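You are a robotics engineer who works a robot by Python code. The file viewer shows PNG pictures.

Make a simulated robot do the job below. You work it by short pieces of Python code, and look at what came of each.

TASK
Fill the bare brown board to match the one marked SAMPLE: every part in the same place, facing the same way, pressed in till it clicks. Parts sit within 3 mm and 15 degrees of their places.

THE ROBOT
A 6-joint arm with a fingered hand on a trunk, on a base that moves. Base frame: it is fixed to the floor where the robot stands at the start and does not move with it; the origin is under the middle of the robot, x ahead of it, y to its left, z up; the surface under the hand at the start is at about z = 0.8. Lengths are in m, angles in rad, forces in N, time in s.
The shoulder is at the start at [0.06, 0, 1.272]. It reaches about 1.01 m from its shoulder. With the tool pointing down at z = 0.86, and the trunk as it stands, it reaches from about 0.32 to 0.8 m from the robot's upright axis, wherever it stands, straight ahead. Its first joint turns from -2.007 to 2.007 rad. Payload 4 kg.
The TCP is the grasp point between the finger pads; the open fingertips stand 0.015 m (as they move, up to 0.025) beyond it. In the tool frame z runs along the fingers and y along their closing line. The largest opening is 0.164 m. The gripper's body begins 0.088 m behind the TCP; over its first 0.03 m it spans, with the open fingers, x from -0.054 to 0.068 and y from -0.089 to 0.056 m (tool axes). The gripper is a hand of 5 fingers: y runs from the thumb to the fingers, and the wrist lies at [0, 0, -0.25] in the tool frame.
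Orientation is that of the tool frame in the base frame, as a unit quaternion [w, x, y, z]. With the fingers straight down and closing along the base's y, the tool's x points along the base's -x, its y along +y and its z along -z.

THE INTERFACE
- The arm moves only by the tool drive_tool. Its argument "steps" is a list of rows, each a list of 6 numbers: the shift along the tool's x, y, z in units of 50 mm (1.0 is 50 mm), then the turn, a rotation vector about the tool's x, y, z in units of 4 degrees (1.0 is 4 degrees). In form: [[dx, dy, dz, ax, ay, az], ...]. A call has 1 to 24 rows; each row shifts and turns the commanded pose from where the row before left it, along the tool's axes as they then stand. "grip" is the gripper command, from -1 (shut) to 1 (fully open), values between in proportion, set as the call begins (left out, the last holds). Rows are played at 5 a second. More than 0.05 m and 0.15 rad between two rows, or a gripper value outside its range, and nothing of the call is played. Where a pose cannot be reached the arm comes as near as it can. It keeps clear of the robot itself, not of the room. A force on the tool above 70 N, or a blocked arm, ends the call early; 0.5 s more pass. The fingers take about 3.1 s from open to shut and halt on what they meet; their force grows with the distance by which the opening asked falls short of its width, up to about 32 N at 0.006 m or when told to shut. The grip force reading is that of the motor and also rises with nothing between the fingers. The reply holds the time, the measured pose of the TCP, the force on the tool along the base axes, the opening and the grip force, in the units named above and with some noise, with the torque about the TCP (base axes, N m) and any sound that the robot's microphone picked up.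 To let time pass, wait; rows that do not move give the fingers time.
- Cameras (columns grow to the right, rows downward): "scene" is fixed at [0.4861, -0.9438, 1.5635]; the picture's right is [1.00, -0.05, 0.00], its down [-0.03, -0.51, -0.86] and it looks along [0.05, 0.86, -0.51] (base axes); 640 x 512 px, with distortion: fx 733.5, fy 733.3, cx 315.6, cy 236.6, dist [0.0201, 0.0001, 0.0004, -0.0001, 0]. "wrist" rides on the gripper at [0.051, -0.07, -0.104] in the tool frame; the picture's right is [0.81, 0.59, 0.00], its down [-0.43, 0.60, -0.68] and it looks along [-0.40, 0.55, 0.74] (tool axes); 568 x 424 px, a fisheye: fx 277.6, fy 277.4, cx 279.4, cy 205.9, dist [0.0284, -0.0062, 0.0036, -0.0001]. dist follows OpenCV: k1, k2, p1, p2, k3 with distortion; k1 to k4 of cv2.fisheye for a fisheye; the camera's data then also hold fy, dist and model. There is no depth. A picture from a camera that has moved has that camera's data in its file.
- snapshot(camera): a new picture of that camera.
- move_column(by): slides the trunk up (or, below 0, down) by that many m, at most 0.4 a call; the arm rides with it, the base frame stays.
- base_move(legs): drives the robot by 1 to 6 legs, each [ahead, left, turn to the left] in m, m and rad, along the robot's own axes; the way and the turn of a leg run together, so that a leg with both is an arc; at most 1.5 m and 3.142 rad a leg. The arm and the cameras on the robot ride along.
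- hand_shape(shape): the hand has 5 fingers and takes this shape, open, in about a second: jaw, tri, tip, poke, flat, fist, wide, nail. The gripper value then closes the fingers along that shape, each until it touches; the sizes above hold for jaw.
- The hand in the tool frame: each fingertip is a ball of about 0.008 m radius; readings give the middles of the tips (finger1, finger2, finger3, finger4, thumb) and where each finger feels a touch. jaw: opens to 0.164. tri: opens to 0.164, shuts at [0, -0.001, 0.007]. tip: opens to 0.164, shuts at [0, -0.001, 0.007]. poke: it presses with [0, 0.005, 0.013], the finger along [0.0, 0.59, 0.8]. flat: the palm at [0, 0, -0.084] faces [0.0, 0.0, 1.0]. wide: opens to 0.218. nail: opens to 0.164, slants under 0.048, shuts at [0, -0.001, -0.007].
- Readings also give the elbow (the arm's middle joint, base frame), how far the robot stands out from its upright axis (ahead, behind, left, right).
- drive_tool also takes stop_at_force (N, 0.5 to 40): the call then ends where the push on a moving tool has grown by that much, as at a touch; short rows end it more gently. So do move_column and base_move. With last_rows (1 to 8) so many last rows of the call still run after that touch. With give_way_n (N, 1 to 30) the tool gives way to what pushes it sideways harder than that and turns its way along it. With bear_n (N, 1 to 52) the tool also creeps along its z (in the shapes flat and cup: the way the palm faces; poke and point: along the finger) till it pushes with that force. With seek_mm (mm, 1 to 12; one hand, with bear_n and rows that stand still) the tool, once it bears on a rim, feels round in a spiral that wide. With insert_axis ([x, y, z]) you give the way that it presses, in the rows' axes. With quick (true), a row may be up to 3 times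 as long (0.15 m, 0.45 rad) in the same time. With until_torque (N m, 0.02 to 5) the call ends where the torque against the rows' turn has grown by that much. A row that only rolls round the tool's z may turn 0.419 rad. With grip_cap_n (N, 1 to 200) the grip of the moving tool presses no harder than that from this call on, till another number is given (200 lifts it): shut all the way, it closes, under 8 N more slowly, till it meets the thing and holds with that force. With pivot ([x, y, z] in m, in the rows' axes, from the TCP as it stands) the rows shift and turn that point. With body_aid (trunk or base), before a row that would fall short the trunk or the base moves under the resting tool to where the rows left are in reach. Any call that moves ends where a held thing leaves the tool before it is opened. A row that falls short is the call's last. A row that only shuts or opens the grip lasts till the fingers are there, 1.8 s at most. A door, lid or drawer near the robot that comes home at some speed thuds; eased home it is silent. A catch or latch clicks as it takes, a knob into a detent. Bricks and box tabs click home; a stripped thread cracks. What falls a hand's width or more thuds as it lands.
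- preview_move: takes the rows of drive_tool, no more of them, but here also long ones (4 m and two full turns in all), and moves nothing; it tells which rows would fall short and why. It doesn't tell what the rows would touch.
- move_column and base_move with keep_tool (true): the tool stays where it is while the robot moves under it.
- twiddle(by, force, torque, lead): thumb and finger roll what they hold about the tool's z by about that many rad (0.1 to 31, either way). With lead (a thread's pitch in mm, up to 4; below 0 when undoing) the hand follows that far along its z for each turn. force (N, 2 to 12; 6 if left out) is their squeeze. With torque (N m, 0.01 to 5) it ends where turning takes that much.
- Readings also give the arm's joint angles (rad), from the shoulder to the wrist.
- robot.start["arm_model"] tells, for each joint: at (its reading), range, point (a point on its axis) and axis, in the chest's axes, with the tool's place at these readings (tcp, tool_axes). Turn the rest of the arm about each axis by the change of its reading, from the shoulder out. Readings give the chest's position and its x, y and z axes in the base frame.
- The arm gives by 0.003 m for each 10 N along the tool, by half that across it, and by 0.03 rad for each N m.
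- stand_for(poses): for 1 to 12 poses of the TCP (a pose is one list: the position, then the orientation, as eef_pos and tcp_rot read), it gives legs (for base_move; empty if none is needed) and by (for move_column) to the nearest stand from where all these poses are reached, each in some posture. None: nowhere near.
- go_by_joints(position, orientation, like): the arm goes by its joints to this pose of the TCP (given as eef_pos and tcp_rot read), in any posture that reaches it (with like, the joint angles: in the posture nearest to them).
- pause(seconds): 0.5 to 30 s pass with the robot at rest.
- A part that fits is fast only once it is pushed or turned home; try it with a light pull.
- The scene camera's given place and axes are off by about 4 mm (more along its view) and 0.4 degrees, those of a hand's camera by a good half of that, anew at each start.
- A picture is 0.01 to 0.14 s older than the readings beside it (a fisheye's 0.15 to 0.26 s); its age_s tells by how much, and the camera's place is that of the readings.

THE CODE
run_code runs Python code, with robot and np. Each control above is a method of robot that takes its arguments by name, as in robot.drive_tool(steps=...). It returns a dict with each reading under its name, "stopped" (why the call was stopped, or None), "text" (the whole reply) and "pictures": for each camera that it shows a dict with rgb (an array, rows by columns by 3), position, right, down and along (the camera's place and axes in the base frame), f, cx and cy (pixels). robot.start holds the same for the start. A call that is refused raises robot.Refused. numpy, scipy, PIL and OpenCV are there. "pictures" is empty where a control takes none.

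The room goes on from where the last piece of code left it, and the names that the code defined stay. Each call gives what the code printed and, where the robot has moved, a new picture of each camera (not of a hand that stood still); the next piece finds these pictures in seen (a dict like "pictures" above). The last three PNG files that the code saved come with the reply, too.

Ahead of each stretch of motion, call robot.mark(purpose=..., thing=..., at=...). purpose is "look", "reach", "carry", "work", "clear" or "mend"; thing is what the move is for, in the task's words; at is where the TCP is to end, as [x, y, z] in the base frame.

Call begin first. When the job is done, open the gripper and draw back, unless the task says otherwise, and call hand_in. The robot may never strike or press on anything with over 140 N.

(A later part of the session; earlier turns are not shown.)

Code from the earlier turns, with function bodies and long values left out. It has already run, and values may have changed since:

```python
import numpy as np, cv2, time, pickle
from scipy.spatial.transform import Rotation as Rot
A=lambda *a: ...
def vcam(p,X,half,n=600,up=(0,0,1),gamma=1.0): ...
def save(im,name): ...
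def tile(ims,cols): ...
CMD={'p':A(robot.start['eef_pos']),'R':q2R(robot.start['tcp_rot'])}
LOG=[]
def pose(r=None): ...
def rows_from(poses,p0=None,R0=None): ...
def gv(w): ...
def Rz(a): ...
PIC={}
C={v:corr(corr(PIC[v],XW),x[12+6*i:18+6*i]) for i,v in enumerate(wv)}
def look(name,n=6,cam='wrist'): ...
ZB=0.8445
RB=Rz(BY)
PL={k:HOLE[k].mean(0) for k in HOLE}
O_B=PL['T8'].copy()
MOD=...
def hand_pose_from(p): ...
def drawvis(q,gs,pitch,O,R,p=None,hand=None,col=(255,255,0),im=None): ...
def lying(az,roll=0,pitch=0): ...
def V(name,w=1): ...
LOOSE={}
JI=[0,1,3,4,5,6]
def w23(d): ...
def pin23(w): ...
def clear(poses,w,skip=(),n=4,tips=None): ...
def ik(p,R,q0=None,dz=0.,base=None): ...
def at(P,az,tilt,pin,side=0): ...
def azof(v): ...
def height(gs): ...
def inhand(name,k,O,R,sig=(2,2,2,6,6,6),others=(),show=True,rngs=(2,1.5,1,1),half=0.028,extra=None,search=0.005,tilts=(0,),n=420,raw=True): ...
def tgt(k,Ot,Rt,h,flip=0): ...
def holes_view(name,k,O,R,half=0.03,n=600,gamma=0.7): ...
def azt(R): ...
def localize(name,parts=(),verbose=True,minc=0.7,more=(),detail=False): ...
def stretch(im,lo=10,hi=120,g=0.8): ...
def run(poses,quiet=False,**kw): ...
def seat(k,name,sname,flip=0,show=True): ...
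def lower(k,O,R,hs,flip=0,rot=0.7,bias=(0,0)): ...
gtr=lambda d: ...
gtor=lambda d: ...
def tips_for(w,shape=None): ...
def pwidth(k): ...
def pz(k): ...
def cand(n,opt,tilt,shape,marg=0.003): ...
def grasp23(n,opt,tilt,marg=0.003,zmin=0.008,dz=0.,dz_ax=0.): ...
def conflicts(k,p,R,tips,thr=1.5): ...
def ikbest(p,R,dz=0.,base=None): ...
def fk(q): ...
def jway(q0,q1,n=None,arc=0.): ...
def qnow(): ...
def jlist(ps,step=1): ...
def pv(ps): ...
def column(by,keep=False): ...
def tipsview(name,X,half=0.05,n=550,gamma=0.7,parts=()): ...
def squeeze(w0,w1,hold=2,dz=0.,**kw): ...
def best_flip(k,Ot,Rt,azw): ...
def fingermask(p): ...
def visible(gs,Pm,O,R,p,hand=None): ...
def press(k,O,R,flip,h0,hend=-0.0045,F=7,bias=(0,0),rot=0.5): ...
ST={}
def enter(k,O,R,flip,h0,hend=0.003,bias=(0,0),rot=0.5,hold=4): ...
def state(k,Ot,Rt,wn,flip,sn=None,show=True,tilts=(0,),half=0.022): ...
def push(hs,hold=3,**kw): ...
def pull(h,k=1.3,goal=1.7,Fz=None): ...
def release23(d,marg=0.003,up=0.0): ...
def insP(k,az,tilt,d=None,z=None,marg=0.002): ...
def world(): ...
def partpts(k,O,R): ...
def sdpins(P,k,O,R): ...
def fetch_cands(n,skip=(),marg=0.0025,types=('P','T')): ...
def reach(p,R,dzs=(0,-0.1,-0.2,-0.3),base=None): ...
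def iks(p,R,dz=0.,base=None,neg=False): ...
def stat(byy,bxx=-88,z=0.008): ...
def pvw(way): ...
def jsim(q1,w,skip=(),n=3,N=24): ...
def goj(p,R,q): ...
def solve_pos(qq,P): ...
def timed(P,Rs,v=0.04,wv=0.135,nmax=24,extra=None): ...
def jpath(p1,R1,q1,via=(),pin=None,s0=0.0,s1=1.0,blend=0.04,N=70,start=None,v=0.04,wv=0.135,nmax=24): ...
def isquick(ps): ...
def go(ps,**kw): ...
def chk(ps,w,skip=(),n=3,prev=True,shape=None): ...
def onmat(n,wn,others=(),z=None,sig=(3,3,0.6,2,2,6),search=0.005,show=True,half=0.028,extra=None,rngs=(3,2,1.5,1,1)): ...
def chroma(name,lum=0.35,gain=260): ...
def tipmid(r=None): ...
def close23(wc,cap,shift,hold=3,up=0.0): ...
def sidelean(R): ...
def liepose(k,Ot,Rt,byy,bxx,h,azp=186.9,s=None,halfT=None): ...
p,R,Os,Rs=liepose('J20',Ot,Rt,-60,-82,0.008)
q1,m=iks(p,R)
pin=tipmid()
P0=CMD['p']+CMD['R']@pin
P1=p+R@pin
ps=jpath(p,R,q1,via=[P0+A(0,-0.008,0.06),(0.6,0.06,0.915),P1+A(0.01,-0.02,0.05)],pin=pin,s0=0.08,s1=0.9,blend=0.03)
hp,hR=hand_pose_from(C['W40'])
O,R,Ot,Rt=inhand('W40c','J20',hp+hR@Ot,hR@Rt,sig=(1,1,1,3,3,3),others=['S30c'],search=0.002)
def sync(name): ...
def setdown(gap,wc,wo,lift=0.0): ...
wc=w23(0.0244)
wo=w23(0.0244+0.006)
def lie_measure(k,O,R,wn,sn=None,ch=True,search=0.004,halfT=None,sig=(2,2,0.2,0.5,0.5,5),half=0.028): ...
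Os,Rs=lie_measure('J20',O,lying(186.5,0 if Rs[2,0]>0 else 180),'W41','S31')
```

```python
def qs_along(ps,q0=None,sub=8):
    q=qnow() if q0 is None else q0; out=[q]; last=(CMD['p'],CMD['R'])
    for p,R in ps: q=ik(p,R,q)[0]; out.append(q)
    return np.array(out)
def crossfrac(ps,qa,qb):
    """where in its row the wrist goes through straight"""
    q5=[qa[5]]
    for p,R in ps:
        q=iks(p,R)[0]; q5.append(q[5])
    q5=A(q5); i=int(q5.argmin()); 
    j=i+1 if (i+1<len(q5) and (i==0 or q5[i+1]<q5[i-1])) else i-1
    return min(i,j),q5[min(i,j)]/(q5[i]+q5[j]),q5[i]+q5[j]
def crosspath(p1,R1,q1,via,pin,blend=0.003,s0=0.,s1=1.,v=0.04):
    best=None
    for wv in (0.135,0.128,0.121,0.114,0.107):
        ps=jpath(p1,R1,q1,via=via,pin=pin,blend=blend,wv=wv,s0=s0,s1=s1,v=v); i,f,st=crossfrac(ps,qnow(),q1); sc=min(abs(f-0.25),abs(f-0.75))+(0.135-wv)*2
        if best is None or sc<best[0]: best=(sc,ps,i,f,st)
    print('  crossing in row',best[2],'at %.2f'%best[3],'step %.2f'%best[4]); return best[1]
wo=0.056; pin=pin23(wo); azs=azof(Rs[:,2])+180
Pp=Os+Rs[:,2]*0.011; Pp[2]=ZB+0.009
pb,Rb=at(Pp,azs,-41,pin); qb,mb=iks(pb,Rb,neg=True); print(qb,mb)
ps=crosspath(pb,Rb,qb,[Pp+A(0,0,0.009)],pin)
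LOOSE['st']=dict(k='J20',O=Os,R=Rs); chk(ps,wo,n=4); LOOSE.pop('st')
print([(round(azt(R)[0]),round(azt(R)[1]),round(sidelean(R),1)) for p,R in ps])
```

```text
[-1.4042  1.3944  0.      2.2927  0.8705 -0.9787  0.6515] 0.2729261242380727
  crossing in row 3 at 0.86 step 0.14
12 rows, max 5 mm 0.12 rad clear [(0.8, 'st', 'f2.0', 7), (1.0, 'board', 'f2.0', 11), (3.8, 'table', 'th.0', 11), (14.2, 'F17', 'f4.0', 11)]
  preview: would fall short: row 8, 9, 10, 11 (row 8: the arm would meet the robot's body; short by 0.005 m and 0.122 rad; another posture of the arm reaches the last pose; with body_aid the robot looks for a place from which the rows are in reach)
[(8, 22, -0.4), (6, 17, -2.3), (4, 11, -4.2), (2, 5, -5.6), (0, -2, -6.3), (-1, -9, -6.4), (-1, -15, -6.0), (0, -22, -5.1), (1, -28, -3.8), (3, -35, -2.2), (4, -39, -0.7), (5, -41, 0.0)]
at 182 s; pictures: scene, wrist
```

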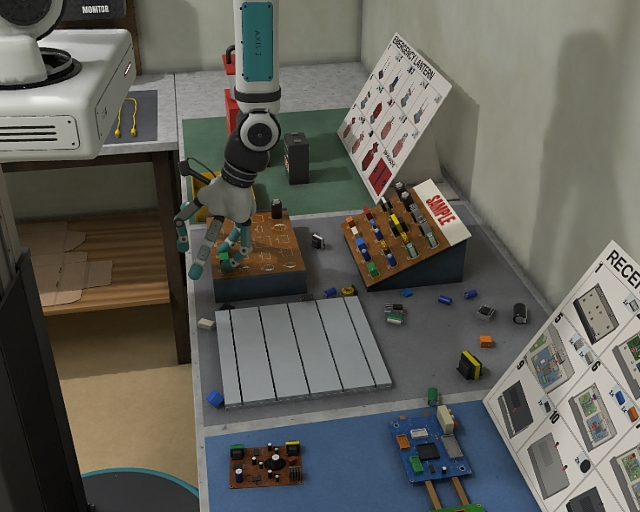

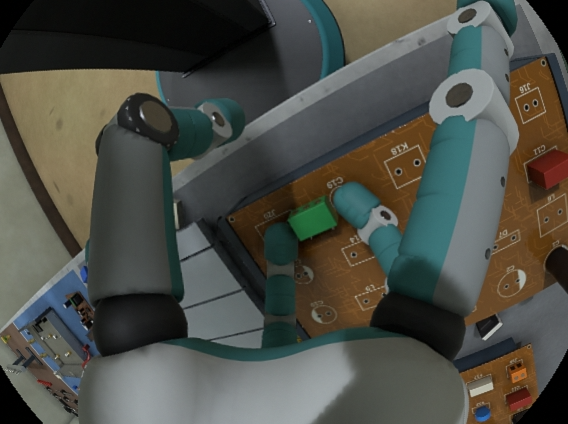

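```python
def pvt(ps):
    t=robot.preview_move(steps=rows_from(ps))['text'].split('fingertips')[0].strip(); return t[:t.find('; another')][:200] if '; another' in t else t[:200]
for d in [(0,0,-0.04),(0,0,-0.08),(0,0,0.05),(0,0.03,0),(0,0.065,0),(0,0.11,0),(0.04,0,0),(0.08,0,0),(0.04,0,-0.06),(0,0.065,-0.06)]:
    d=A(d); print(d,pvt([(CMD['p']+d,CMD['R'])]+[(p+d,R) for p,R in ps]))
```

```text
[ 0.    0.   -0.04] would fall short: row 5, 6, 7, 8, 9, 10, 11, 12 (row 5: the arm can't take that pose from this posture; short by 0.002 m and 0.087 rad
[ 0.    0.   -0.08] would fall short: row 5, 6, 7, 8, 9, 10, 11, 12, 13 (row 5: the arm can't take that pose from this posture; short by 0.002 m and 0.105 rad
[0.   0.   0.05] would fall short: row 6, 7, 8, 9, 10, 11, 12 (row 6: the arm can't take that pose from this posture; short by 0.003 m and 0.105 rad; the last pose is in reach with the trunk moved by 0.05 m; with body
[0.   0.03 0.  ] would fall short: row 6, 7, 8, 9, 10, 11, 12 (row 6: the arm can't take that pose from this posture; short by 0.003 m and 0.105 rad
[0.    0.065 0.   ] would fall short: row 6, 7, 8, 9, 10, 11, 12, 13 (row 6: the arm can't take that pose from this posture; short by 0.003 m and 0.087 rad
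[0.   0.11 0.  ] would fall short: row 9, 10, 11, 12, 13 (row 9: joint 6 at its end (1 is at the shoulder); short by 0.003 m and 0.07 rad
[0.04 0.   0.  ] would fall short: row 6, 7, 8, 9, 10, 11, 12 (row 6: the arm can't take that pose from this posture; short by 0.003 m and 0.105 rad; the last pose is in reach with the trunk moved by 0.05 m; with body
[0.08 0.   0.  ] would fall short: row 6, 7, 8, 9, 10, 11, 12, 13 (row 6: the arm can't take that pose from this posture; short by 0.002 m and 0.087 rad
[ 0.04  0.   -0.06] would fall short: row 6, 7, 8, 9, 10, 11, 12, 13 (row 6: the arm can't take that pose from this posture; short by 0.004 m and 0.14 rad
[ 0.     0.065 -0.06 ] would fall short: row 6, 7, 8, 9, 10, 11, 12, 13 (row 6: the arm can't take that pose from this posture; short by 0.003 m and 0.105 rad
at 182 s; pictures: scene, wrist
```

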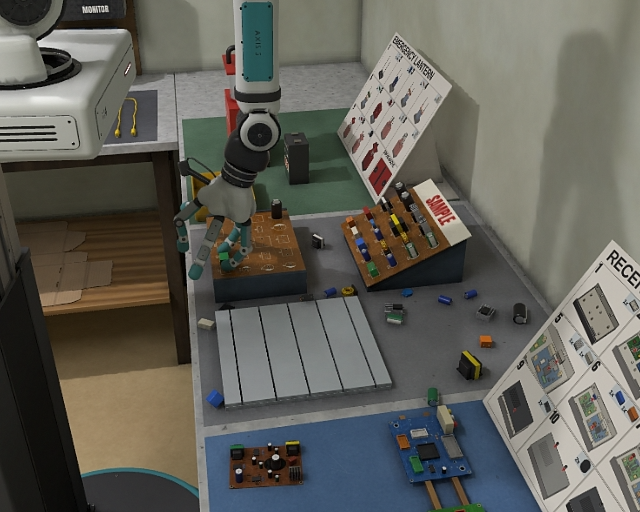

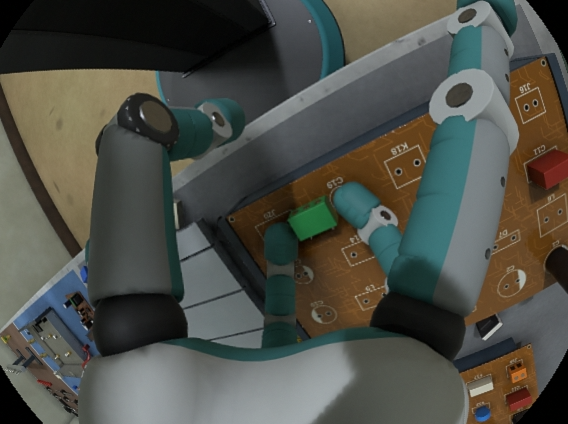

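```python
import io,contextlib
def probe(d,tilt=-41):
    d=A(d); keep=CMD['p'].copy(); CMD['p']=keep+d
    try:
        with contextlib.redirect_stdout(io.StringIO()):
            pb,Rb=at(Pp+d,azs,tilt,pin); qb,mb=iks(pb,Rb,neg=True); ps=crosspath(pb,Rb,qb,[Pp+d+A(0,0,0.009)],pin)
    finally: CMD['p']=keep
    return round(mb,2),pvt([(keep+d,CMD['R'])]+ps)
for d in [(0,0,0),(0,0,-0.03),(0,0,-0.06),(0,0,-0.085),(0,0.02,0),(0,0.04,0),(0,0.065,0),(0,0.11,0),(0.02,0,0),(0.04,0,0),(0.08,0,0),(0,0.065,-0.05)]:
    print(d,probe(d))
```

```text
(0, 0, 0) (np.float64(0.27), "would fall short: row 9, 10, 11, 12 (row 9: the arm would meet the robot's body; short by 0.005 m and 0.122 rad")
(0, 0, -0.03) (np.float64(0.36), 'every row is in reach')
(0, 0, -0.06) (np.float64(0.44), 'every row is in reach')
(0, 0, -0.085) (np.float64(0.44), 'every row is in reach')
(0, 0.02, 0) (np.float64(0.3), "would fall short: row 8, 9, 10, 11 (row 8: the arm would meet the robot's body; short by 0.002 m and 0.07 rad")
(0, 0.04, 0) (np.float64(0.33), 'every row is in reach')
(0, 0.065, 0) (np.float64(0.38), 'every row is in reach')
(0, 0.11, 0) (np.float64(0.47), 'every row is in reach')
(0.02, 0, 0) (np.float64(0.28), "would fall short: row 10, 11, 12, 13 (row 10: the arm would meet the robot's body; short by 0.004 m and 0.105 rad; the last pose is in reach with the trunk moved by 0.05 m; with body_aid the robot loo")
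(0.04, 0, 0) (np.float64(0.29), "would fall short: row 10, 11 (row 10: the arm would meet the robot's body; short by 0.005 m and 0.122 rad; the last pose is in reach with the trunk moved by 0.05 m; with body_aid the robot looks for a")
(0.08, 0, 0) (np.float64(0.32), 'every row is in reach')
(0, 0.065, -0.05) (np.float64(0.51), 'every row is in reach')
at 182 s; pictures: scene, wrist
```

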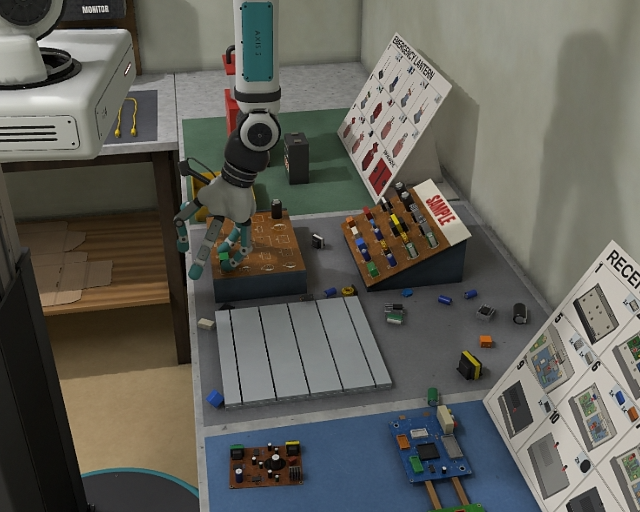

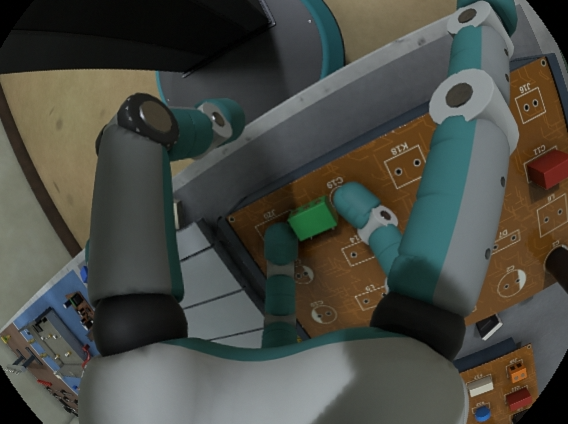

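```python
robot.mark(purpose='reach',thing='green terminal J20',at=list(pb))
r=column(0.04,keep=True); print(r['joint angles'],r['trunk travel left (down, up)'])
Os,Rs=lie_measure('J20',Os,Rs,'W41',None)
azs=azof(Rs[:,2])+180; Pp=Os+Rs[:,2]*0.011; Pp[2]=ZB+0.009
pb,Rb=at(Pp,azs,-41,pin); qb,mb=iks(pb,Rb,neg=True); print(qb,mb,qnow())
ps=crosspath(pb,Rb,qb,[Pp+A(0,0,0.009)],pin)
LOOSE['st']=dict(k='J20',O=Os,R=Rs); chk(ps,wo,n=4); LOOSE.pop('st')
if pvt(ps).startswith('every'):
    r=go(ps+[ps[-1]],grip=gv(wo)); look('W42',8); look('S32',8,'scene')
    save(tile([tipsview(n,Pp,half=0.04,n=600,parts=[('J20',Os,Rs)]) for n in ('W42','S32')],2),'a.png')
```

```text
t 182.8 p [0.353  0.1893 0.874 ] err [-1.1 -1.4  0.1] F [1.0, 0.5, -0.2] w 0.0634 gf 0.0  {}
  chest [0.1025, 0.0024, 1.409]
[-0.599, 1.176, 0.0, 2.028, 0.557, 0.363, -0.12] [-0.939, 0.051]
localize n 13 ['C10', 'C15', 'C2', 'D7', 'J16', 'K18', 'L14', 'L6', 'L9', 'm'] shift mm [-0.38  0.83 -0.83] rot mrad [ 0.9 -0.6 -2.4] px med 0.10 max 0.70
hand-cmd [-0.3 -0.2 -0.2]
st centre [0.3832 0.1949 0.8507] moved [ 0.2 -0.2  0. ] az -175.9 pitch 0.0 roll -0.0 score 0.76
  in board frame [-69.4 -58.6   6.2] tips [-81.  -58.    9.4]
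[-1.412   1.4981  0.      2.1794  0.8919 -0.9623  0.6529] 0.386268132722277 [-0.6019  1.1797  0.      2.0181  0.5402  0.3741 -0.0961]
  crossing in row 3 at 0.71 step 0.13
12 rows, max 5 mm 0.12 rad clear [(0.7, 'st', 'f2.0', 6), (1.0, 'board', 'f2.0', 11), (3.8, 'table', 'th.0', 11), (15.8, 'F17', 'f4.0', 11)]
  preview: every row is in reach
t 186.7 p [0.3538 0.1909 0.8408] err [ 0.4 -1.8  1.1] F [-0.4, 0.7, 0.1] w 0.0563 gf 0.1  {'touch': {2: [24.3, 25.5, 15.4], 3: [-24.1, 25.5, 15.0]}}
  q [-1.408, 1.504, 0.0, 2.183, 0.883, -0.974, 0.66]
at 187 s; pictures: scene, wrist, a.png
```

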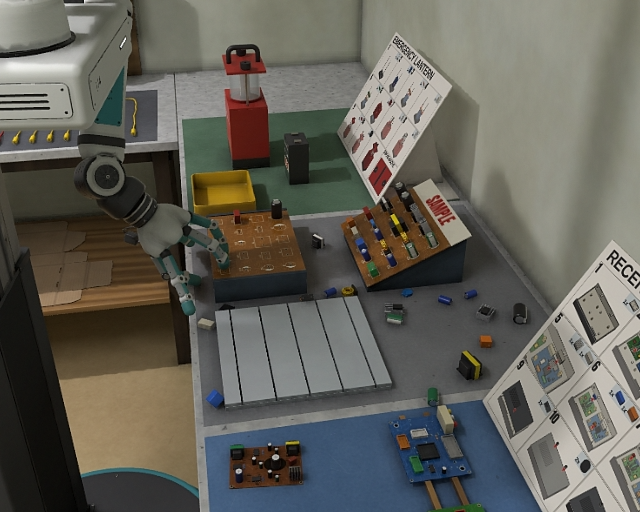

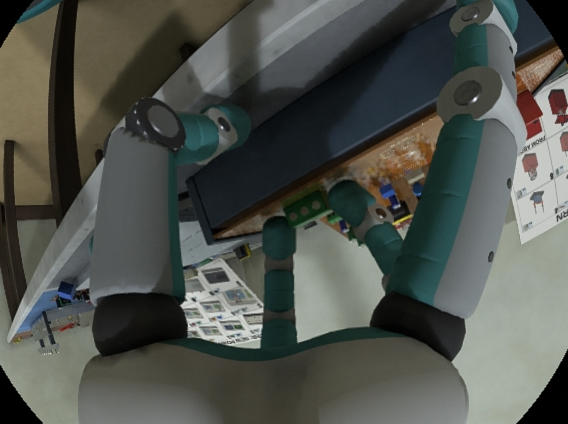

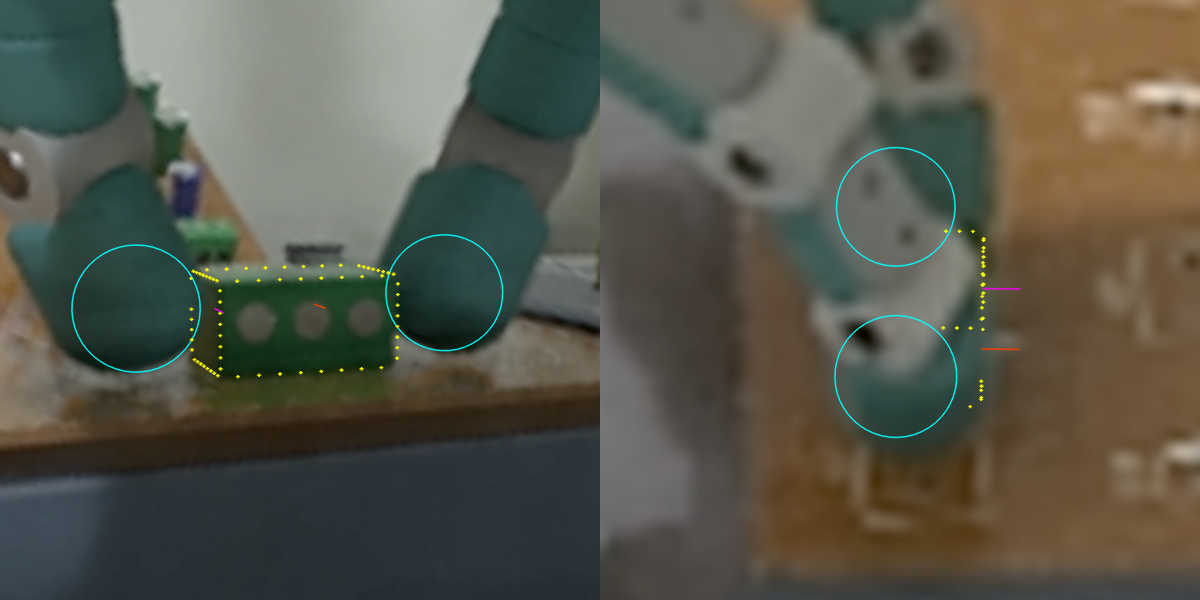

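```python
for r_ in LOG:
    if 88<r_['t']<141: print(r_['t'],np.round(azt(pose(r_)[1]),1),r_['width'],r_['grasp_force'],np.round(A(r_['fingertips'])[[1,2,4],1]*1e3,1).tolist())
def close23(d,cap=3,extra=0.002,hold=5,dside=0.,wcmd=None,up=0.):
    """shut the pinch on width d; the hand makes up for the tips' way toward the thumb"""
    yc=(d/2+0.0066)/0.5878*0.809; wcr=2*(yc/0.809-0.008); y0=tipmid()[1]; Rc=CMD['R']; p0=CMD['p'].copy()
    d1=Rc[:,1]*(y0-yc)+Rc[:,0]*dside+A(0,0,up); d2=d1+Rc[:,1]*extra; n=max(2,int(round(np.linalg.norm(d1)/0.0025)))
    r=run([(p0+d1*(i+1)/n,Rc) for i in range(n)]+[(p0+d1+(d2-d1)*min(1,(i+1)/(hold-1)),Rc) for i in range(hold)],grip=gv(wcmd if wcmd is not None else wcr-0.017),grip_cap_n=cap)
    print('  tips',np.round(A(r['fingertips'])[[1,2,4]]*1e3,1).tolist()); return r
r=close23(0.0244,3,dside=0.001,up=0.0003)
look('W43',8)
save(tipsview('W43',Pp,half=0.04,n=600,parts=[('J20',Os,Rs)]),'a.png')
```

```text
91.1 [  5.8 -46.3] 0.068 0.0 [35.2, 34.0, -40.4]
91.6 [  5.8 -46.3] 0.068 0.0 [35.2, 34.0, -40.4]
93.7 [  5.8 -46.3] 0.0614 0.1 [31.3, 30.8, -39.5]
95.2 [  5.7 -46.3] 0.0572 0.0 [27.9, 29.4, -36.3]
96.6 [  5.7 -46.2] 0.0526 2.8 [26.0, 24.8, -30.9]
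102.3 [  5.3 -45.9] 0.0526 2.9 [24.9, 24.8, -30.9]
107.7 [-173.4   44.3] 0.0526 2.8 [24.9, 24.8, -30.9]
117.9 [-173.    43.7] 0.0522 3.4 [24.4, 24.7, -30.9]
136.0 [-172.8   43.7] 0.0522 2.7 [24.4, 24.7, -30.9]
138.4 [-173.1   24.2] 0.0449 7.4 [19.8, 21.5, -23.3]
140.3 [-174.5   25.5] 0.0449 7.1 [19.8, 21.5, -23.3]
t 188.6 p [0.3561 0.1928 0.8439] err [-1.3 -1.2  0.4] F [-0.2, -1.0, 2.3] w 0.0454 gf 2.9  {'touch': {2: [13.4, 25.4, 5.9], 3: [-16.0, 22.5, 9.2]}}
  tips [[18.0, 24.2, 6.1], [-19.4, 23.1, 6.8], [0.5, -25.9, 5.5]]
at 191 s; pictures: scene, wrist, a.png
```

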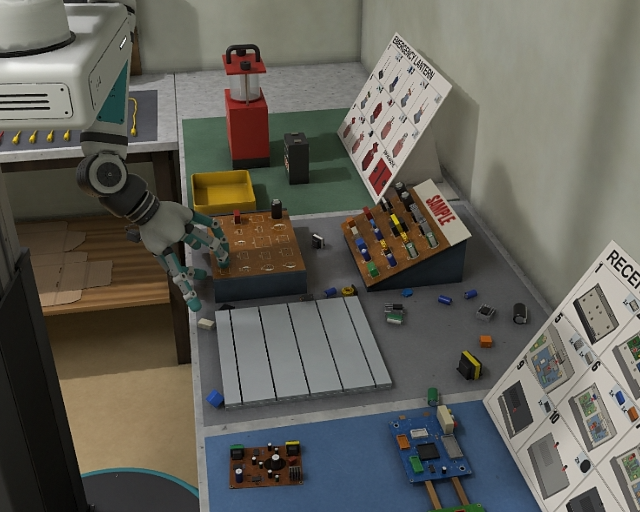

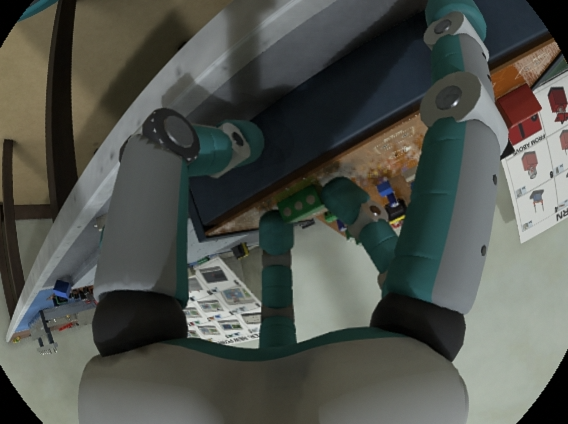

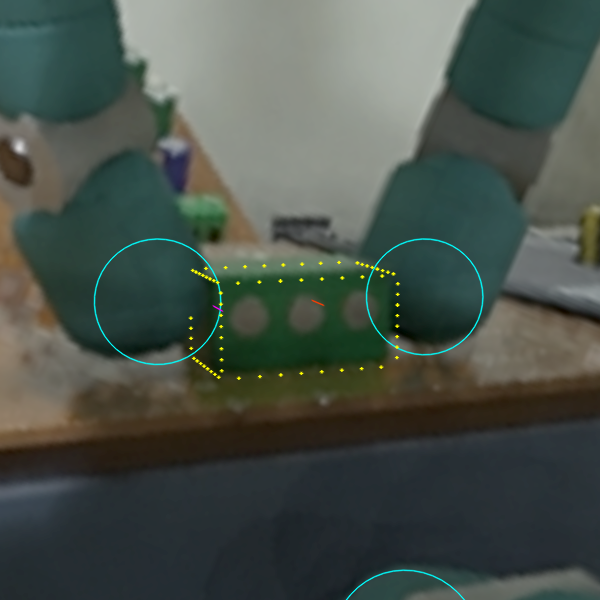

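```python
chroma('W43')
O,R,Ot,Rt=inhand('W43','J20',Os,Rs,sig=(1.5,1.5,1.5,3,5,3),search=0.002,show=False)
def cpath(p1,R1,q1,via,pin,blend=0.004,s0=0.,s1=1.,v=0.03,tim=None):
    """as crosspath, but the wrist's progress is tied to the way points: via=[(share,point),...]"""
    p0,R0_,q0=CMD['p'],CMD['R'],qnow(); ss=[0]+[s for s,_ in via]+[1]; XX=A([p0+R0_@pin]+[A(x) for _,x in via]+[p1+R1@pin]); N=81; S=np.linspace(0,1,N)
    from scipy.interpolate import PchipInterpolator as PI
    X=PI(ss,XX)(S); u=np.clip((S-s0)/(s1-s0),0,1); P=[];Rs_=[];Qs=[]; q=q0.copy()
    for x,s in zip(X,u):
        q=q.copy(); q[4:]=q0[4:]+s*(q1[4:]-q0[4:])
        for it in range(3): q=solve_pos(q,x-fk(q)[1]@pin)
        Rr=fk(q)[1]; P.append(x-Rr@pin); Rs_.append(Rr); Qs.append(q)
    P[0],Rs_[0],P[-1],Rs_[-1]=p0,R0_,p1,R1; P=np.array(P); best=None
    for wv in (0.135,0.128,0.121,0.114,0.107,0.10):
      for nm_ in ((24,) if wv>0.13 else (24,23,22)):
        ps=timed(P,Rs_,v,wv,nm_,abs(np.diff(Qs,axis=0)).max(1)/0.25)
        if q0[5]*q1[5]>0: return ps
        i,f,st=crossfrac(ps,q0,q1); sc=min(abs(f-0.25),abs(f-0.75))+(0.135-wv)*2
        if best is None or sc<best[0]: best=(sc,ps,i,f,st)
        if len(ps)<22: break
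    print('  crossing in row',best[2],'at %.2f'%best[3],'step %.2f'%best[4]); return best[1]
flip=best_flip('J20',Ot,Rt,7); Ot2=Ot-A(0,0.0035,0)
p,R=tgt('J20',Ot2,Rt,0.011,flip); q1,m=iks(p,R); print(flip,azt(R),sidelean(R),q1,m)
pin=tipmid(); P0=CMD['p']+CMD['R']@pin; P1=p+R@pin
ps=cpath(p,R,q1,[(0.08,P0+A(0,0,0.007)),(0.35,P0+A(0.001,0,0.013)),(0.7,P1+A(0,0.008,0.008))],pin,s0=0.05)
chk(ps,0.045,n=4)
```

```text
fit [-0.45  0.73  0.21  1.88 -0.61 -0.38] sd [0.98 0.33 0.19 1.4  0.86 0.63] n [57]
 score 0.51 base [0.3907 0.1969 0.8517] axis [-0.9945 -0.1045 -0.0108] yaz 96.0 | tool: base [ 0.1 30.8 15.4] axis [-0.0287 -0.7595 -0.65  ]
0 (7.224214785277477, 49.44210411246653) -1.6424115505406665 [-0.4475  1.3708  0.      1.6228  0.2683  1.0062  0.0863] 0.4075133443148904
  crossing in row 0 at 39.15 step -0.02
15 rows, max 8 mm 0.13 rad clear [(3.8, 'board', 'f2.0', 0), (13.5, 'table', 'th.0', 0), (18.5, 'F17', 'f4.0', 0), (34.5, 'plate', 'f4.0', 0)]
  preview: every row is in reach
at 193 s; pictures: scene, wrist
```

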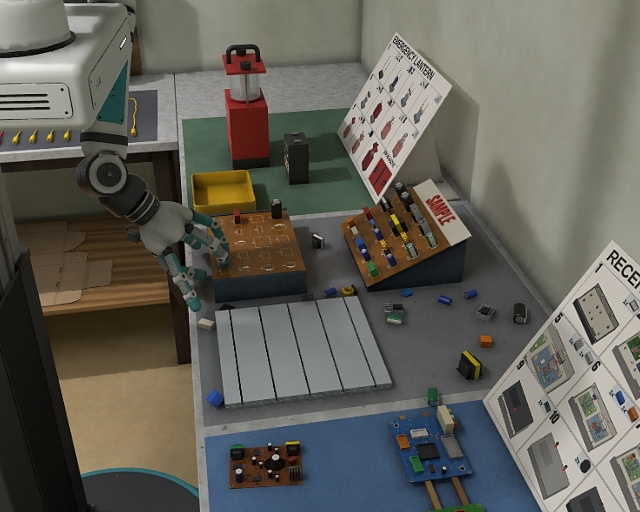

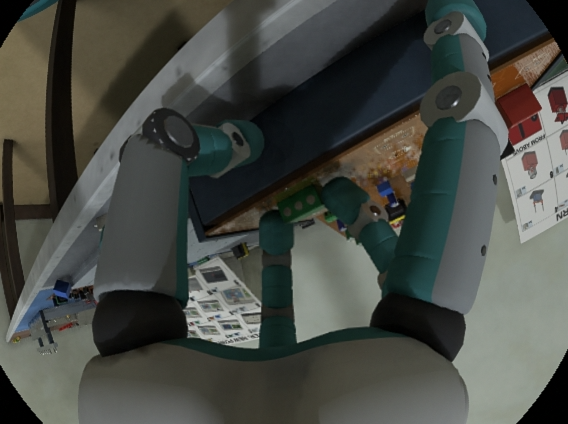

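```python
def crossfrac(ps,qa,qb):
    q5=A([abs(qa[5])]+[abs(iks(p,R)[0][5]) for p,R in ps]); i=int(q5.argmin())
    j=i+1 if (i+1<len(q5) and (i==0 or q5[i+1]<q5[i-1])) else i-1
    return min(i,j),q5[min(i,j)]/(q5[i]+q5[j]),q5[i]+q5[j]
ps=cpath(p,R,q1,[(0.08,P0+A(0,0,0.007)),(0.35,P0+A(0.001,0,0.013)),(0.7,P1+A(0,0.008,0.008))],pin,s0=0.05)
t=pvt(ps); print(t)
def hover(k,Ot,Rt,wn,sn,flip=0,sig=(1.5,2,2,3,4,3),search=0.003,extra=None,tilts=(0,),half=0.026,ch=True,scene=True):
    look(wn,12); look(sn,8,'scene'); hp,hR=hand_pose_from(C[wn])
    localize(wn,[(k,hp+hR@Ot,hR@Rt)]); hp,hR=hand_pose_from(C[wn]); print('hand-cmd',np.round((hp-CMD['p'])*1e3,1)); sync(wn)
    if ch: chroma(wn); chroma(sn)
    return refit(k,Ot,Rt,wn,sn,flip,sig,search,extra,tilts,half,ch,scene)
def refit(k,Ot,Rt,wn,sn,flip=0,sig=(1.5,2,2,3,4,3),search=0.003,extra=None,tilts=(0,),half=0.026,ch=True,scene=True):
    hp,hR=hand_pose_from(C[wn]); c_='c' if ch else ''
    O,R,Ot,Rt=inhand(wn+c_,k,hp+hR@Ot,hR@Rt,sig=sig,others=[sn+c_] if scene else [],show=False,search=search,extra=extra,tilts=tilts)
    print('off mm',np.round(RB.T@(O-PL[k])*1e3,1),'pins',np.round(RB.T@(O-R[:,2]*0.005-PL[k])*1e3,1),'rot deg',np.round(np.degrees(Rot.from_matrix(RB.T@R@Rz(flip).T).as_rotvec()),1))
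    c0=O+R[:,2]*0.006
    save(tile([holes_view(n,k,O,R,half=half,n=500) for n in (wn,sn)]+[vcam(C[n],PL[k]+A(0,0,0.008),half,500,gamma=0.7)['rgb'] for n in (wn,sn)],4),'a.png')
    return O,R,Ot,Rt
if t.startswith('every'):
    robot.mark(purpose='carry',thing='green terminal J20',at=list(p))
    r=go(ps+[ps[-1]],grip_cap_n=7); print(np.round(A(r['fingertips'])[[1,2,4]]*1e3,1).tolist())
    O,R,Ot,Rt=hover('J20',Ot2,Rt,'W44','S33',flip,tilts=(-8,0,8))
```

```text
crossing in row 7 at 0.63 step 0.16
every row is in reach
t 199.3 p [0.3797 0.1668 0.8852] err [ 0.4 -2.3 -1. ] F [1.3, 0.5, -0.6] w 0.0424 gf 6.8  {'touch': {2: [12.4, 22.6, 5.9], 3: [-12.3, 20.0, 5.0]}}
  q [-0.447, 1.36, 0.0, 1.642, 0.269, 0.99, 0.08]
[[18.4, 22.0, 5.3], [-17.8, 20.3, 3.8], [0.1, -20.3, 4.1]]
localize n 10 ['C10', 'C15', 'C19', 'D7', 'F17', 'Q3', 'T8', 'V12'] shift mm [ 0.45 -0.96 -0.72] rot mrad [ 2.7 -1.4 -3.3] px med 0.11 max 0.43
hand-cmd [ 0.4 -0.3 -0.3]
 score 0.69 base [0.3861 0.1705 0.8578] axis [0.0472 0.0008 0.9989] yaz 95.5 | tool: base [ 1.6 25.6 13.3] axis [-0.0293 -0.7275 -0.6855]
off mm [ 0.9  1.3 13.3] pins [0.7 1.3 8.3] rot deg [ 0.3  2.7 -1.3]
at 207 s; pictures: scene, wrist, a.png
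```

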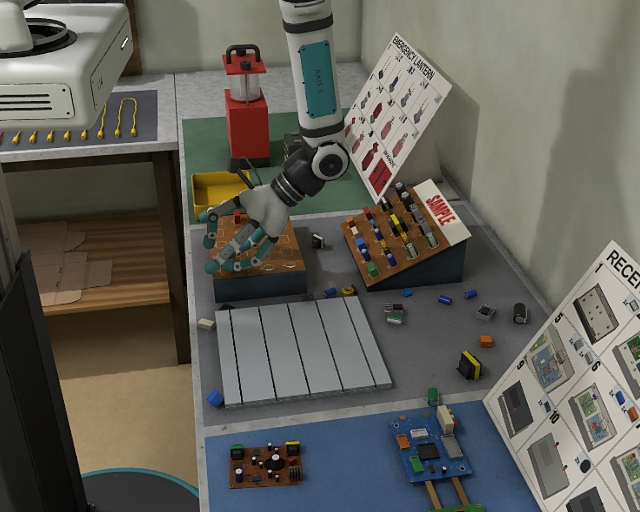

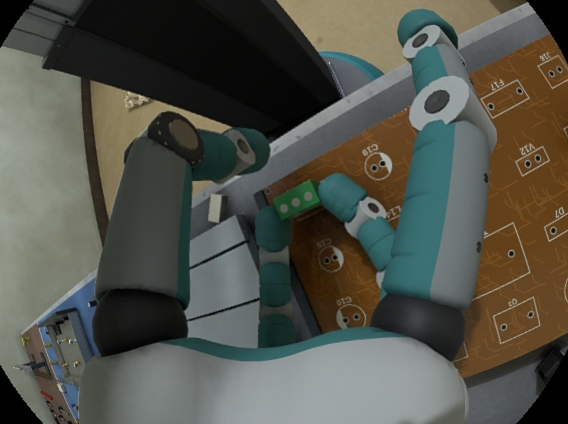

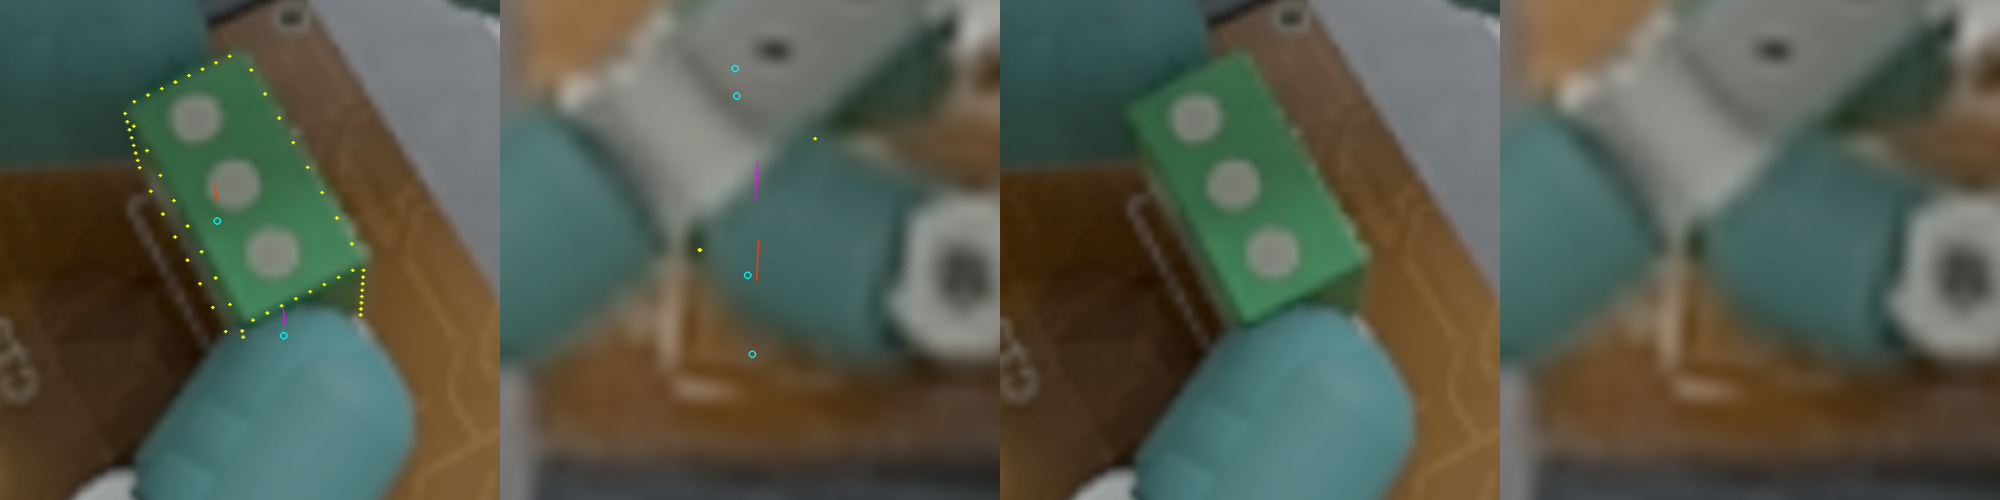

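```python
def zoom(k,O,R,wn,half=0.017,n=800,lo=10,hi=170):
    c0=O+R[:,2]*height(MOD[k]['g'])/2e3; q=vcam(C[wn],c0,half,n); q['rgb']=stretch(q['rgb'],lo,hi,0.75)
    im=drawvis(q,MOD[k]['g'],MOD[k]['pitch'],O,R,C[wn],V(wn)[1]); return q,im
q,im=zoom('J20',O,R,'W44'); save(tile([im,q['rgb']],2),'a.png')
for ch in (True,False):
    hp,hR=hand_pose_from(C['W44']); O2,R2,_,_=inhand('W44c' if ch else 'W44','J20',O,R,sig=(1.5,2,2,4,4,3),show=False,search=0,rngs=(1.5,1,1))
    print(np.round(RB.T@(O2-R2[:,2]*0.004-PL['J20'])*1e3,2),np.round(np.degrees(Rot.from_matrix(RB.T@R2).as_rotvec()),1))
```

```text
fit [ 0.18  0.71  1.46  1.02  0.28 -0.42] sd [0.17 0.49 0.98 1.25 0.7  0.68] n [55]
 score 0.70 base [0.3862 0.1714 0.8593] axis [ 0.0536 -0.0165  0.9985] yaz 95.1 | tool: base [ 2.4 24.7 12.1] axis [-0.0473 -0.7241 -0.6881]
[ 0.92  2.23 10.76] [ 1.3  3.  -1.8]
fit [-0.43 -0.52 -0.67 -0.33 -1.57  0.28] sd [0.18 0.54 1.07 1.37 0.81 0.73] n [59]
 score 0.59 base [0.3859 0.17   0.8571] axis [0.0193 0.0038 0.9998] yaz 95.8 | tool: base [ 1.1 26.  13.9] axis [-0.0228 -0.746  -0.6655]
[0.53 0.8  8.61] [-0.1  1.1 -1.1]
at 207 s; pictures: a.png
```

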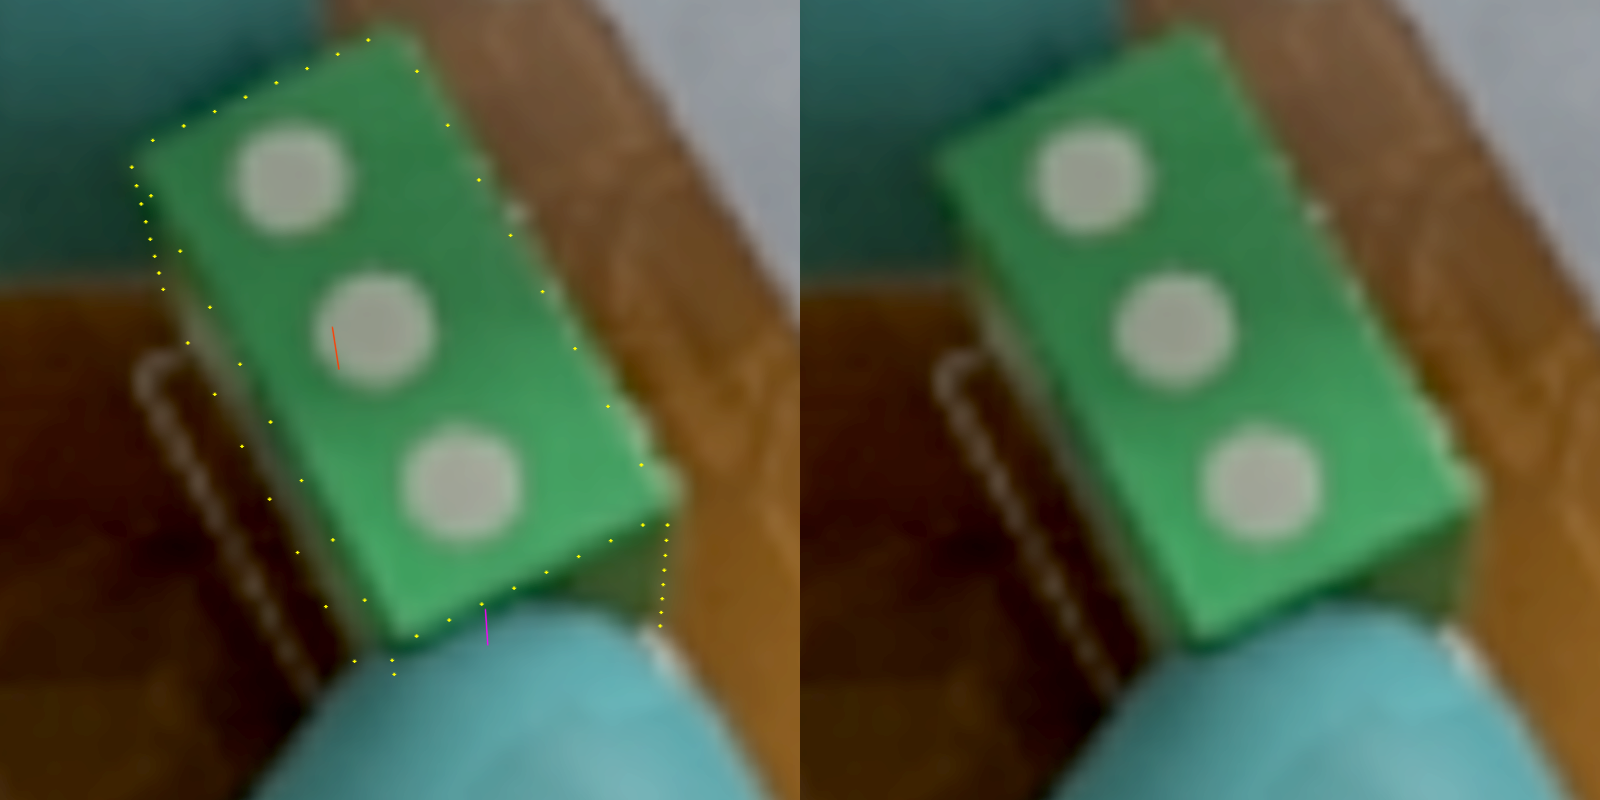

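```python
def centred(wn,k,sd=0.3,x0=0.1):
    hp,hR=hand_pose_from(C[wn]); s=pz(k)
    return lambda O,R:A([((hR.T@(O+R[:,2]*s-hp))[0]*1e3-x0)/sd])
for ch in (True,False):
    O2,R2,Ot2,Rt2=inhand('W44c' if ch else 'W44','J20',O,R,sig=(1.5,2,2,4,4,3),show=False,search=0,rngs=(1.5,1,1),extra=centred('W44','J20',0.2))
    print(np.round(RB.T@(O2-R2[:,2]*0.004-PL['J20'])*1e3,2),np.round(np.degrees(Rot.from_matrix(RB.T@R2).as_rotvec()),1))
O,R,Ot,Rt=O2,R2,Ot2,Rt2; h0=O[2]-ZB; print(h0)
def enter(k,O,R,flip,h0,hend=0.003,bias=(0,0),rot=0.5,hold=4):
    hs=[h for h in (0.5*(h0+0.0065),0.0065) if h<h0-0.0005]+[0.0053,0.0042,hend]
    ps=lower(k,O,R,hs,flip,rot,bias); robot.mark(purpose='work',thing=NAME.get(k,k),at=list(ps[-1][0]))
    ST['zero']=(ps[-1][0]-A(0,0,hend),ps[-1][1])
    r=run(ps+[ps[-1]]*hold); return r
NAME={'J20':'green terminal J20','J16':'orange terminal J16','C2':'black capacitor C2','Q3':'heat sink Q3','Q4':'heat sink Q4','C5':'green capacitor C5','C10':'green capacitor C10','L6':'choke L6','D7':'flat black part D7','T8':'transformer T8','L9':'ring coil L9','L14':'ring coil L14','V12':'blue disc V12','C13':'blue capacitor C13','C15':'blue capacitor C15','C19':'blue capacitor C19','F17':'cream block F17','K18':'blue block K18'}
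r=enter('J20',O,R,flip,h0,hend=0.003)
```

```text
fit [-0.22 -1.2  -2.02 -2.27  0.17  0.42] sd [0.12 0.22 0.54 1.17 0.76 0.68] n [54]
 score 0.68 base [0.3859 0.169  0.8558] axis [0.0462 0.0405 0.9981] yaz 96.1 | tool: base [ 0.1 26.9 14.9] axis [ 0.0102 -0.7249 -0.6888]
[ 0.29 -0.3   7.29] [-2.   2.9 -0.9]
fit [-0.62 -1.28 -2.12 -1.59 -1.83  0.46] sd [0.13 0.21 0.56 0.99 0.83 0.73] n [59]
 score 0.59 base [0.3858 0.1691 0.8557] axis [0.0126 0.0252 0.9996] yaz 96.1 | tool: base [ 0.2 26.9 15.1] axis [-0.0007 -0.7488 -0.6628]
[ 0.3  -0.2   7.16] [-1.4  0.9 -0.9]
0.011163454362419167
t 209.1 p [0.378  0.1662 0.8776] err [-1.1 -2.2 -0.1] F [-0.8, -0.4, -1.2] w 0.0424 gf 7.4  {'mean force': [0.17, -0.21, -0.1], 'touch': {2: [13.1, 21.8, 6.0], 3: [-12.2, 19.8, 5.8]}}
at 209 s; pictures: scene, wrist
```

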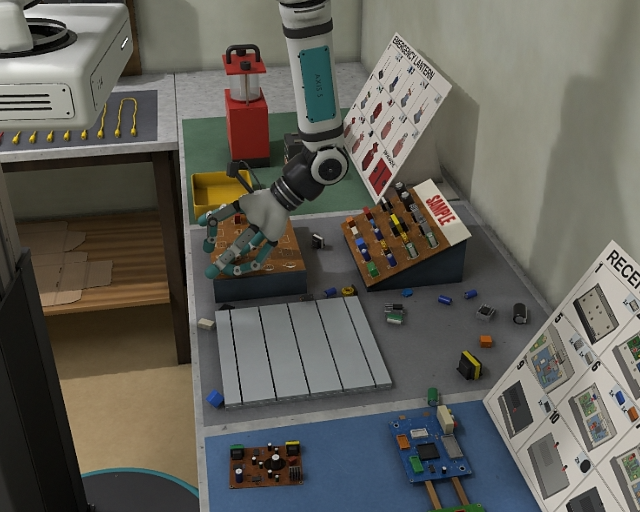

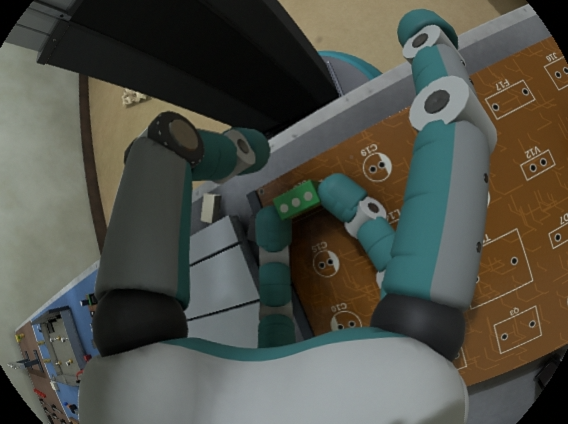

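```python
def state(k,Ot,Rt,wn,flip,ch=False,tilts=(0,),half=0.022,cen=0.2):
    look(wn,10); localize(wn,[(k,PL[k],RB)]); hp,hR=hand_pose_from(C[wn])
    O,R,Ot2,Rt2=inhand(chroma(wn) if ch else wn,k,hp+hR@Ot,hR@Rt,sig=(1,1.2,1.2,3,3,2),show=False,search=0.0015,tilts=tilts,extra=centred(wn,k,cen) if cen else None)
    print('off',np.round(RB.T@(O-PL[k])*1e3,1),'pins',np.round(RB.T@(O-R[:,2]*0.005-PL[k])*1e3,1),'rot',np.round(np.degrees(Rot.from_matrix(RB.T@R@Rz(flip).T).as_rotvec()),1),'slip',np.round(RB.T@hR@(Ot2-Ot)*1e3,1),'hand-cmd',np.round((hp-CMD['p'])*1e3,1))
    save(tile([holes_view(wn,k,O,R,half=half,n=480),vcam(C[wn],PL[k]+A(0,0,0.008),half,480,gamma=0.7)['rgb']],2),'a.png')
    return O,R,Ot2,Rt2
O,R,Ot2,Rt2=state('J20',Ot,Rt,'W45',flip)
off=RB.T@(O-R[:,2]*0.004-PL['J20'])*1e3
if abs(off[:2]).max()<0.9:
    r=push([1.8,0.6,-0.6,-1.8,-3.0])
```

```text
localize n 10 ['C10', 'C15', 'C19', 'D7', 'F17', 'Q3', 'T8', 'V12'] shift mm [ 0.85 -0.34 -0.7 ] rot mrad [ 3.3 -0.7 -1.6] px med 0.11 max 0.41
fit [ 0.1  -0.14 -0.16 -0.1   0.16  0.08] sd [0.13 0.19 0.53 0.94 0.82 0.69] n [58]
 score 0.62 base [0.3846 0.1693 0.8473] axis [0.0149 0.0147 0.9998] yaz 96.9 | tool: base [ 0.2 27.1 15.2] axis [ 0.001  -0.747  -0.6648]
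off [-0.8  0.3  2.8] pins [-0.8  0.2 -2.2] rot [-0.7  0.9 -0. ] slip [ 0.  -0.  -0.2] hand-cmd [-0.6  0.2  0. ]
t 217.7 p [0.3796 0.1668 0.8725] err [ 0.5 -1.6  0.8] F [1.4, -0.4, 6.1] w 0.042 gf 6.6  {'mean force': [1.15, -0.19, 5.49], 'touch': {2: [27.9, 41.0, -2.9], 3: [-11.6, 17.5, 3.6]}}
at 218 s; pictures: scene, wrist, a.png
```

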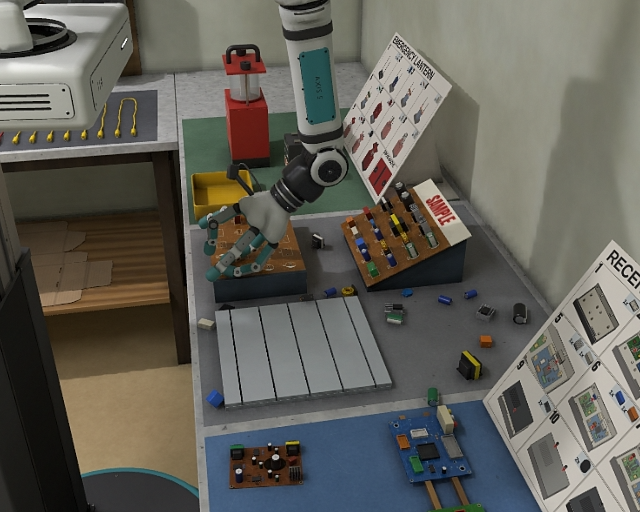

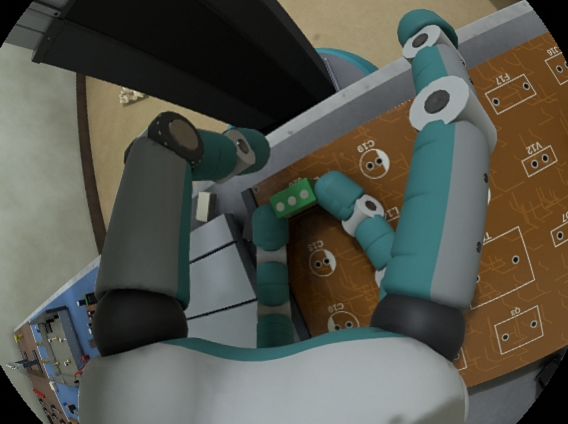

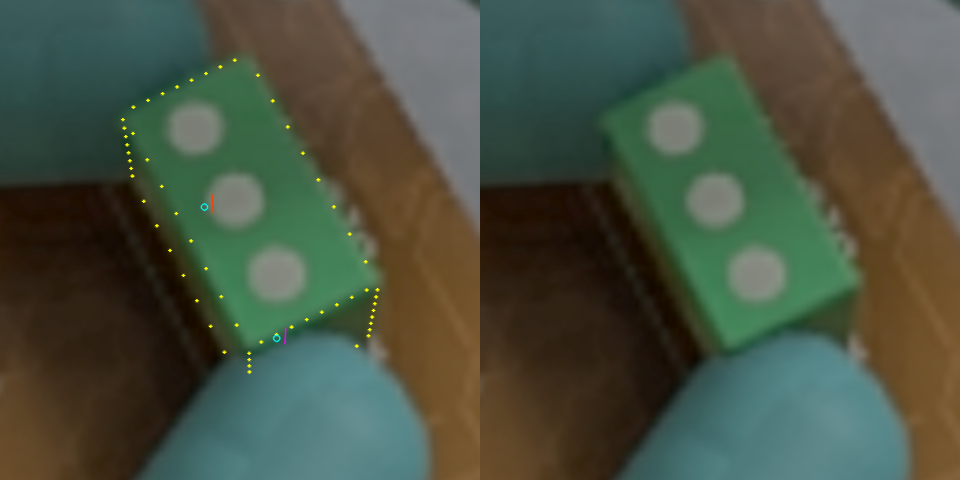

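```python
print(np.round(A(r['fingertips'])[[1,2,4]]*1e3,1).tolist())
O,R,Ot2,Rt2=state('J20',Ot,Rt,'W46',flip,tilts=(-6,0,6))
hp,hR=hand_pose_from(C['W46']); print('touch pts z',[np.round((hp+hR@A(t))[2]-ZB,4) for t in r['touch'] if t is not None],'tips',[np.round(RB.T@(hp+hR@A(t)-PL['J20'])*1e3,1) for t in r['fingertips'][1:3]])
seat('J20','W46',None,show=False)
```

```text
[[18.9, 18.5, 4.4], [-18.7, 17.5, 3.4], [0.1, -20.3, 4.1]]
localize n 8 ['C15', 'C19', 'F17', 'Q3', 'T8', 'V12'] shift mm [ 0.94 -0.14  0.18] rot mrad [ 4.7  1.6 -2.7] px med 0.07 max 0.44
 score 0.63 base [0.385  0.1698 0.8452] axis [ 0.0077 -0.0241  0.9996] yaz 96.9 | tool: base [ 0.3 24.1 14.1] axis [-0.0344 -0.7481 -0.6625]
off [-0.3  0.7  0.7] pins [-0.3  0.8 -4.3] rot [ 1.4  0.3 -0. ] slip [-1.1  0.1  2.7] hand-cmd [0.6 0.5 0.9]
touch pts z [np.float64(-0.001), np.float64(0.0127)] tips [array([ 2.9, 19.4, 11.1]), array([  3.7, -18.2,  12.9])]
seat J20 gap 0.6 tilt 0.3 0.2 off -0.3 0.2 yaw 0.1 score 0.63
at 222 s; pictures: a.png
```

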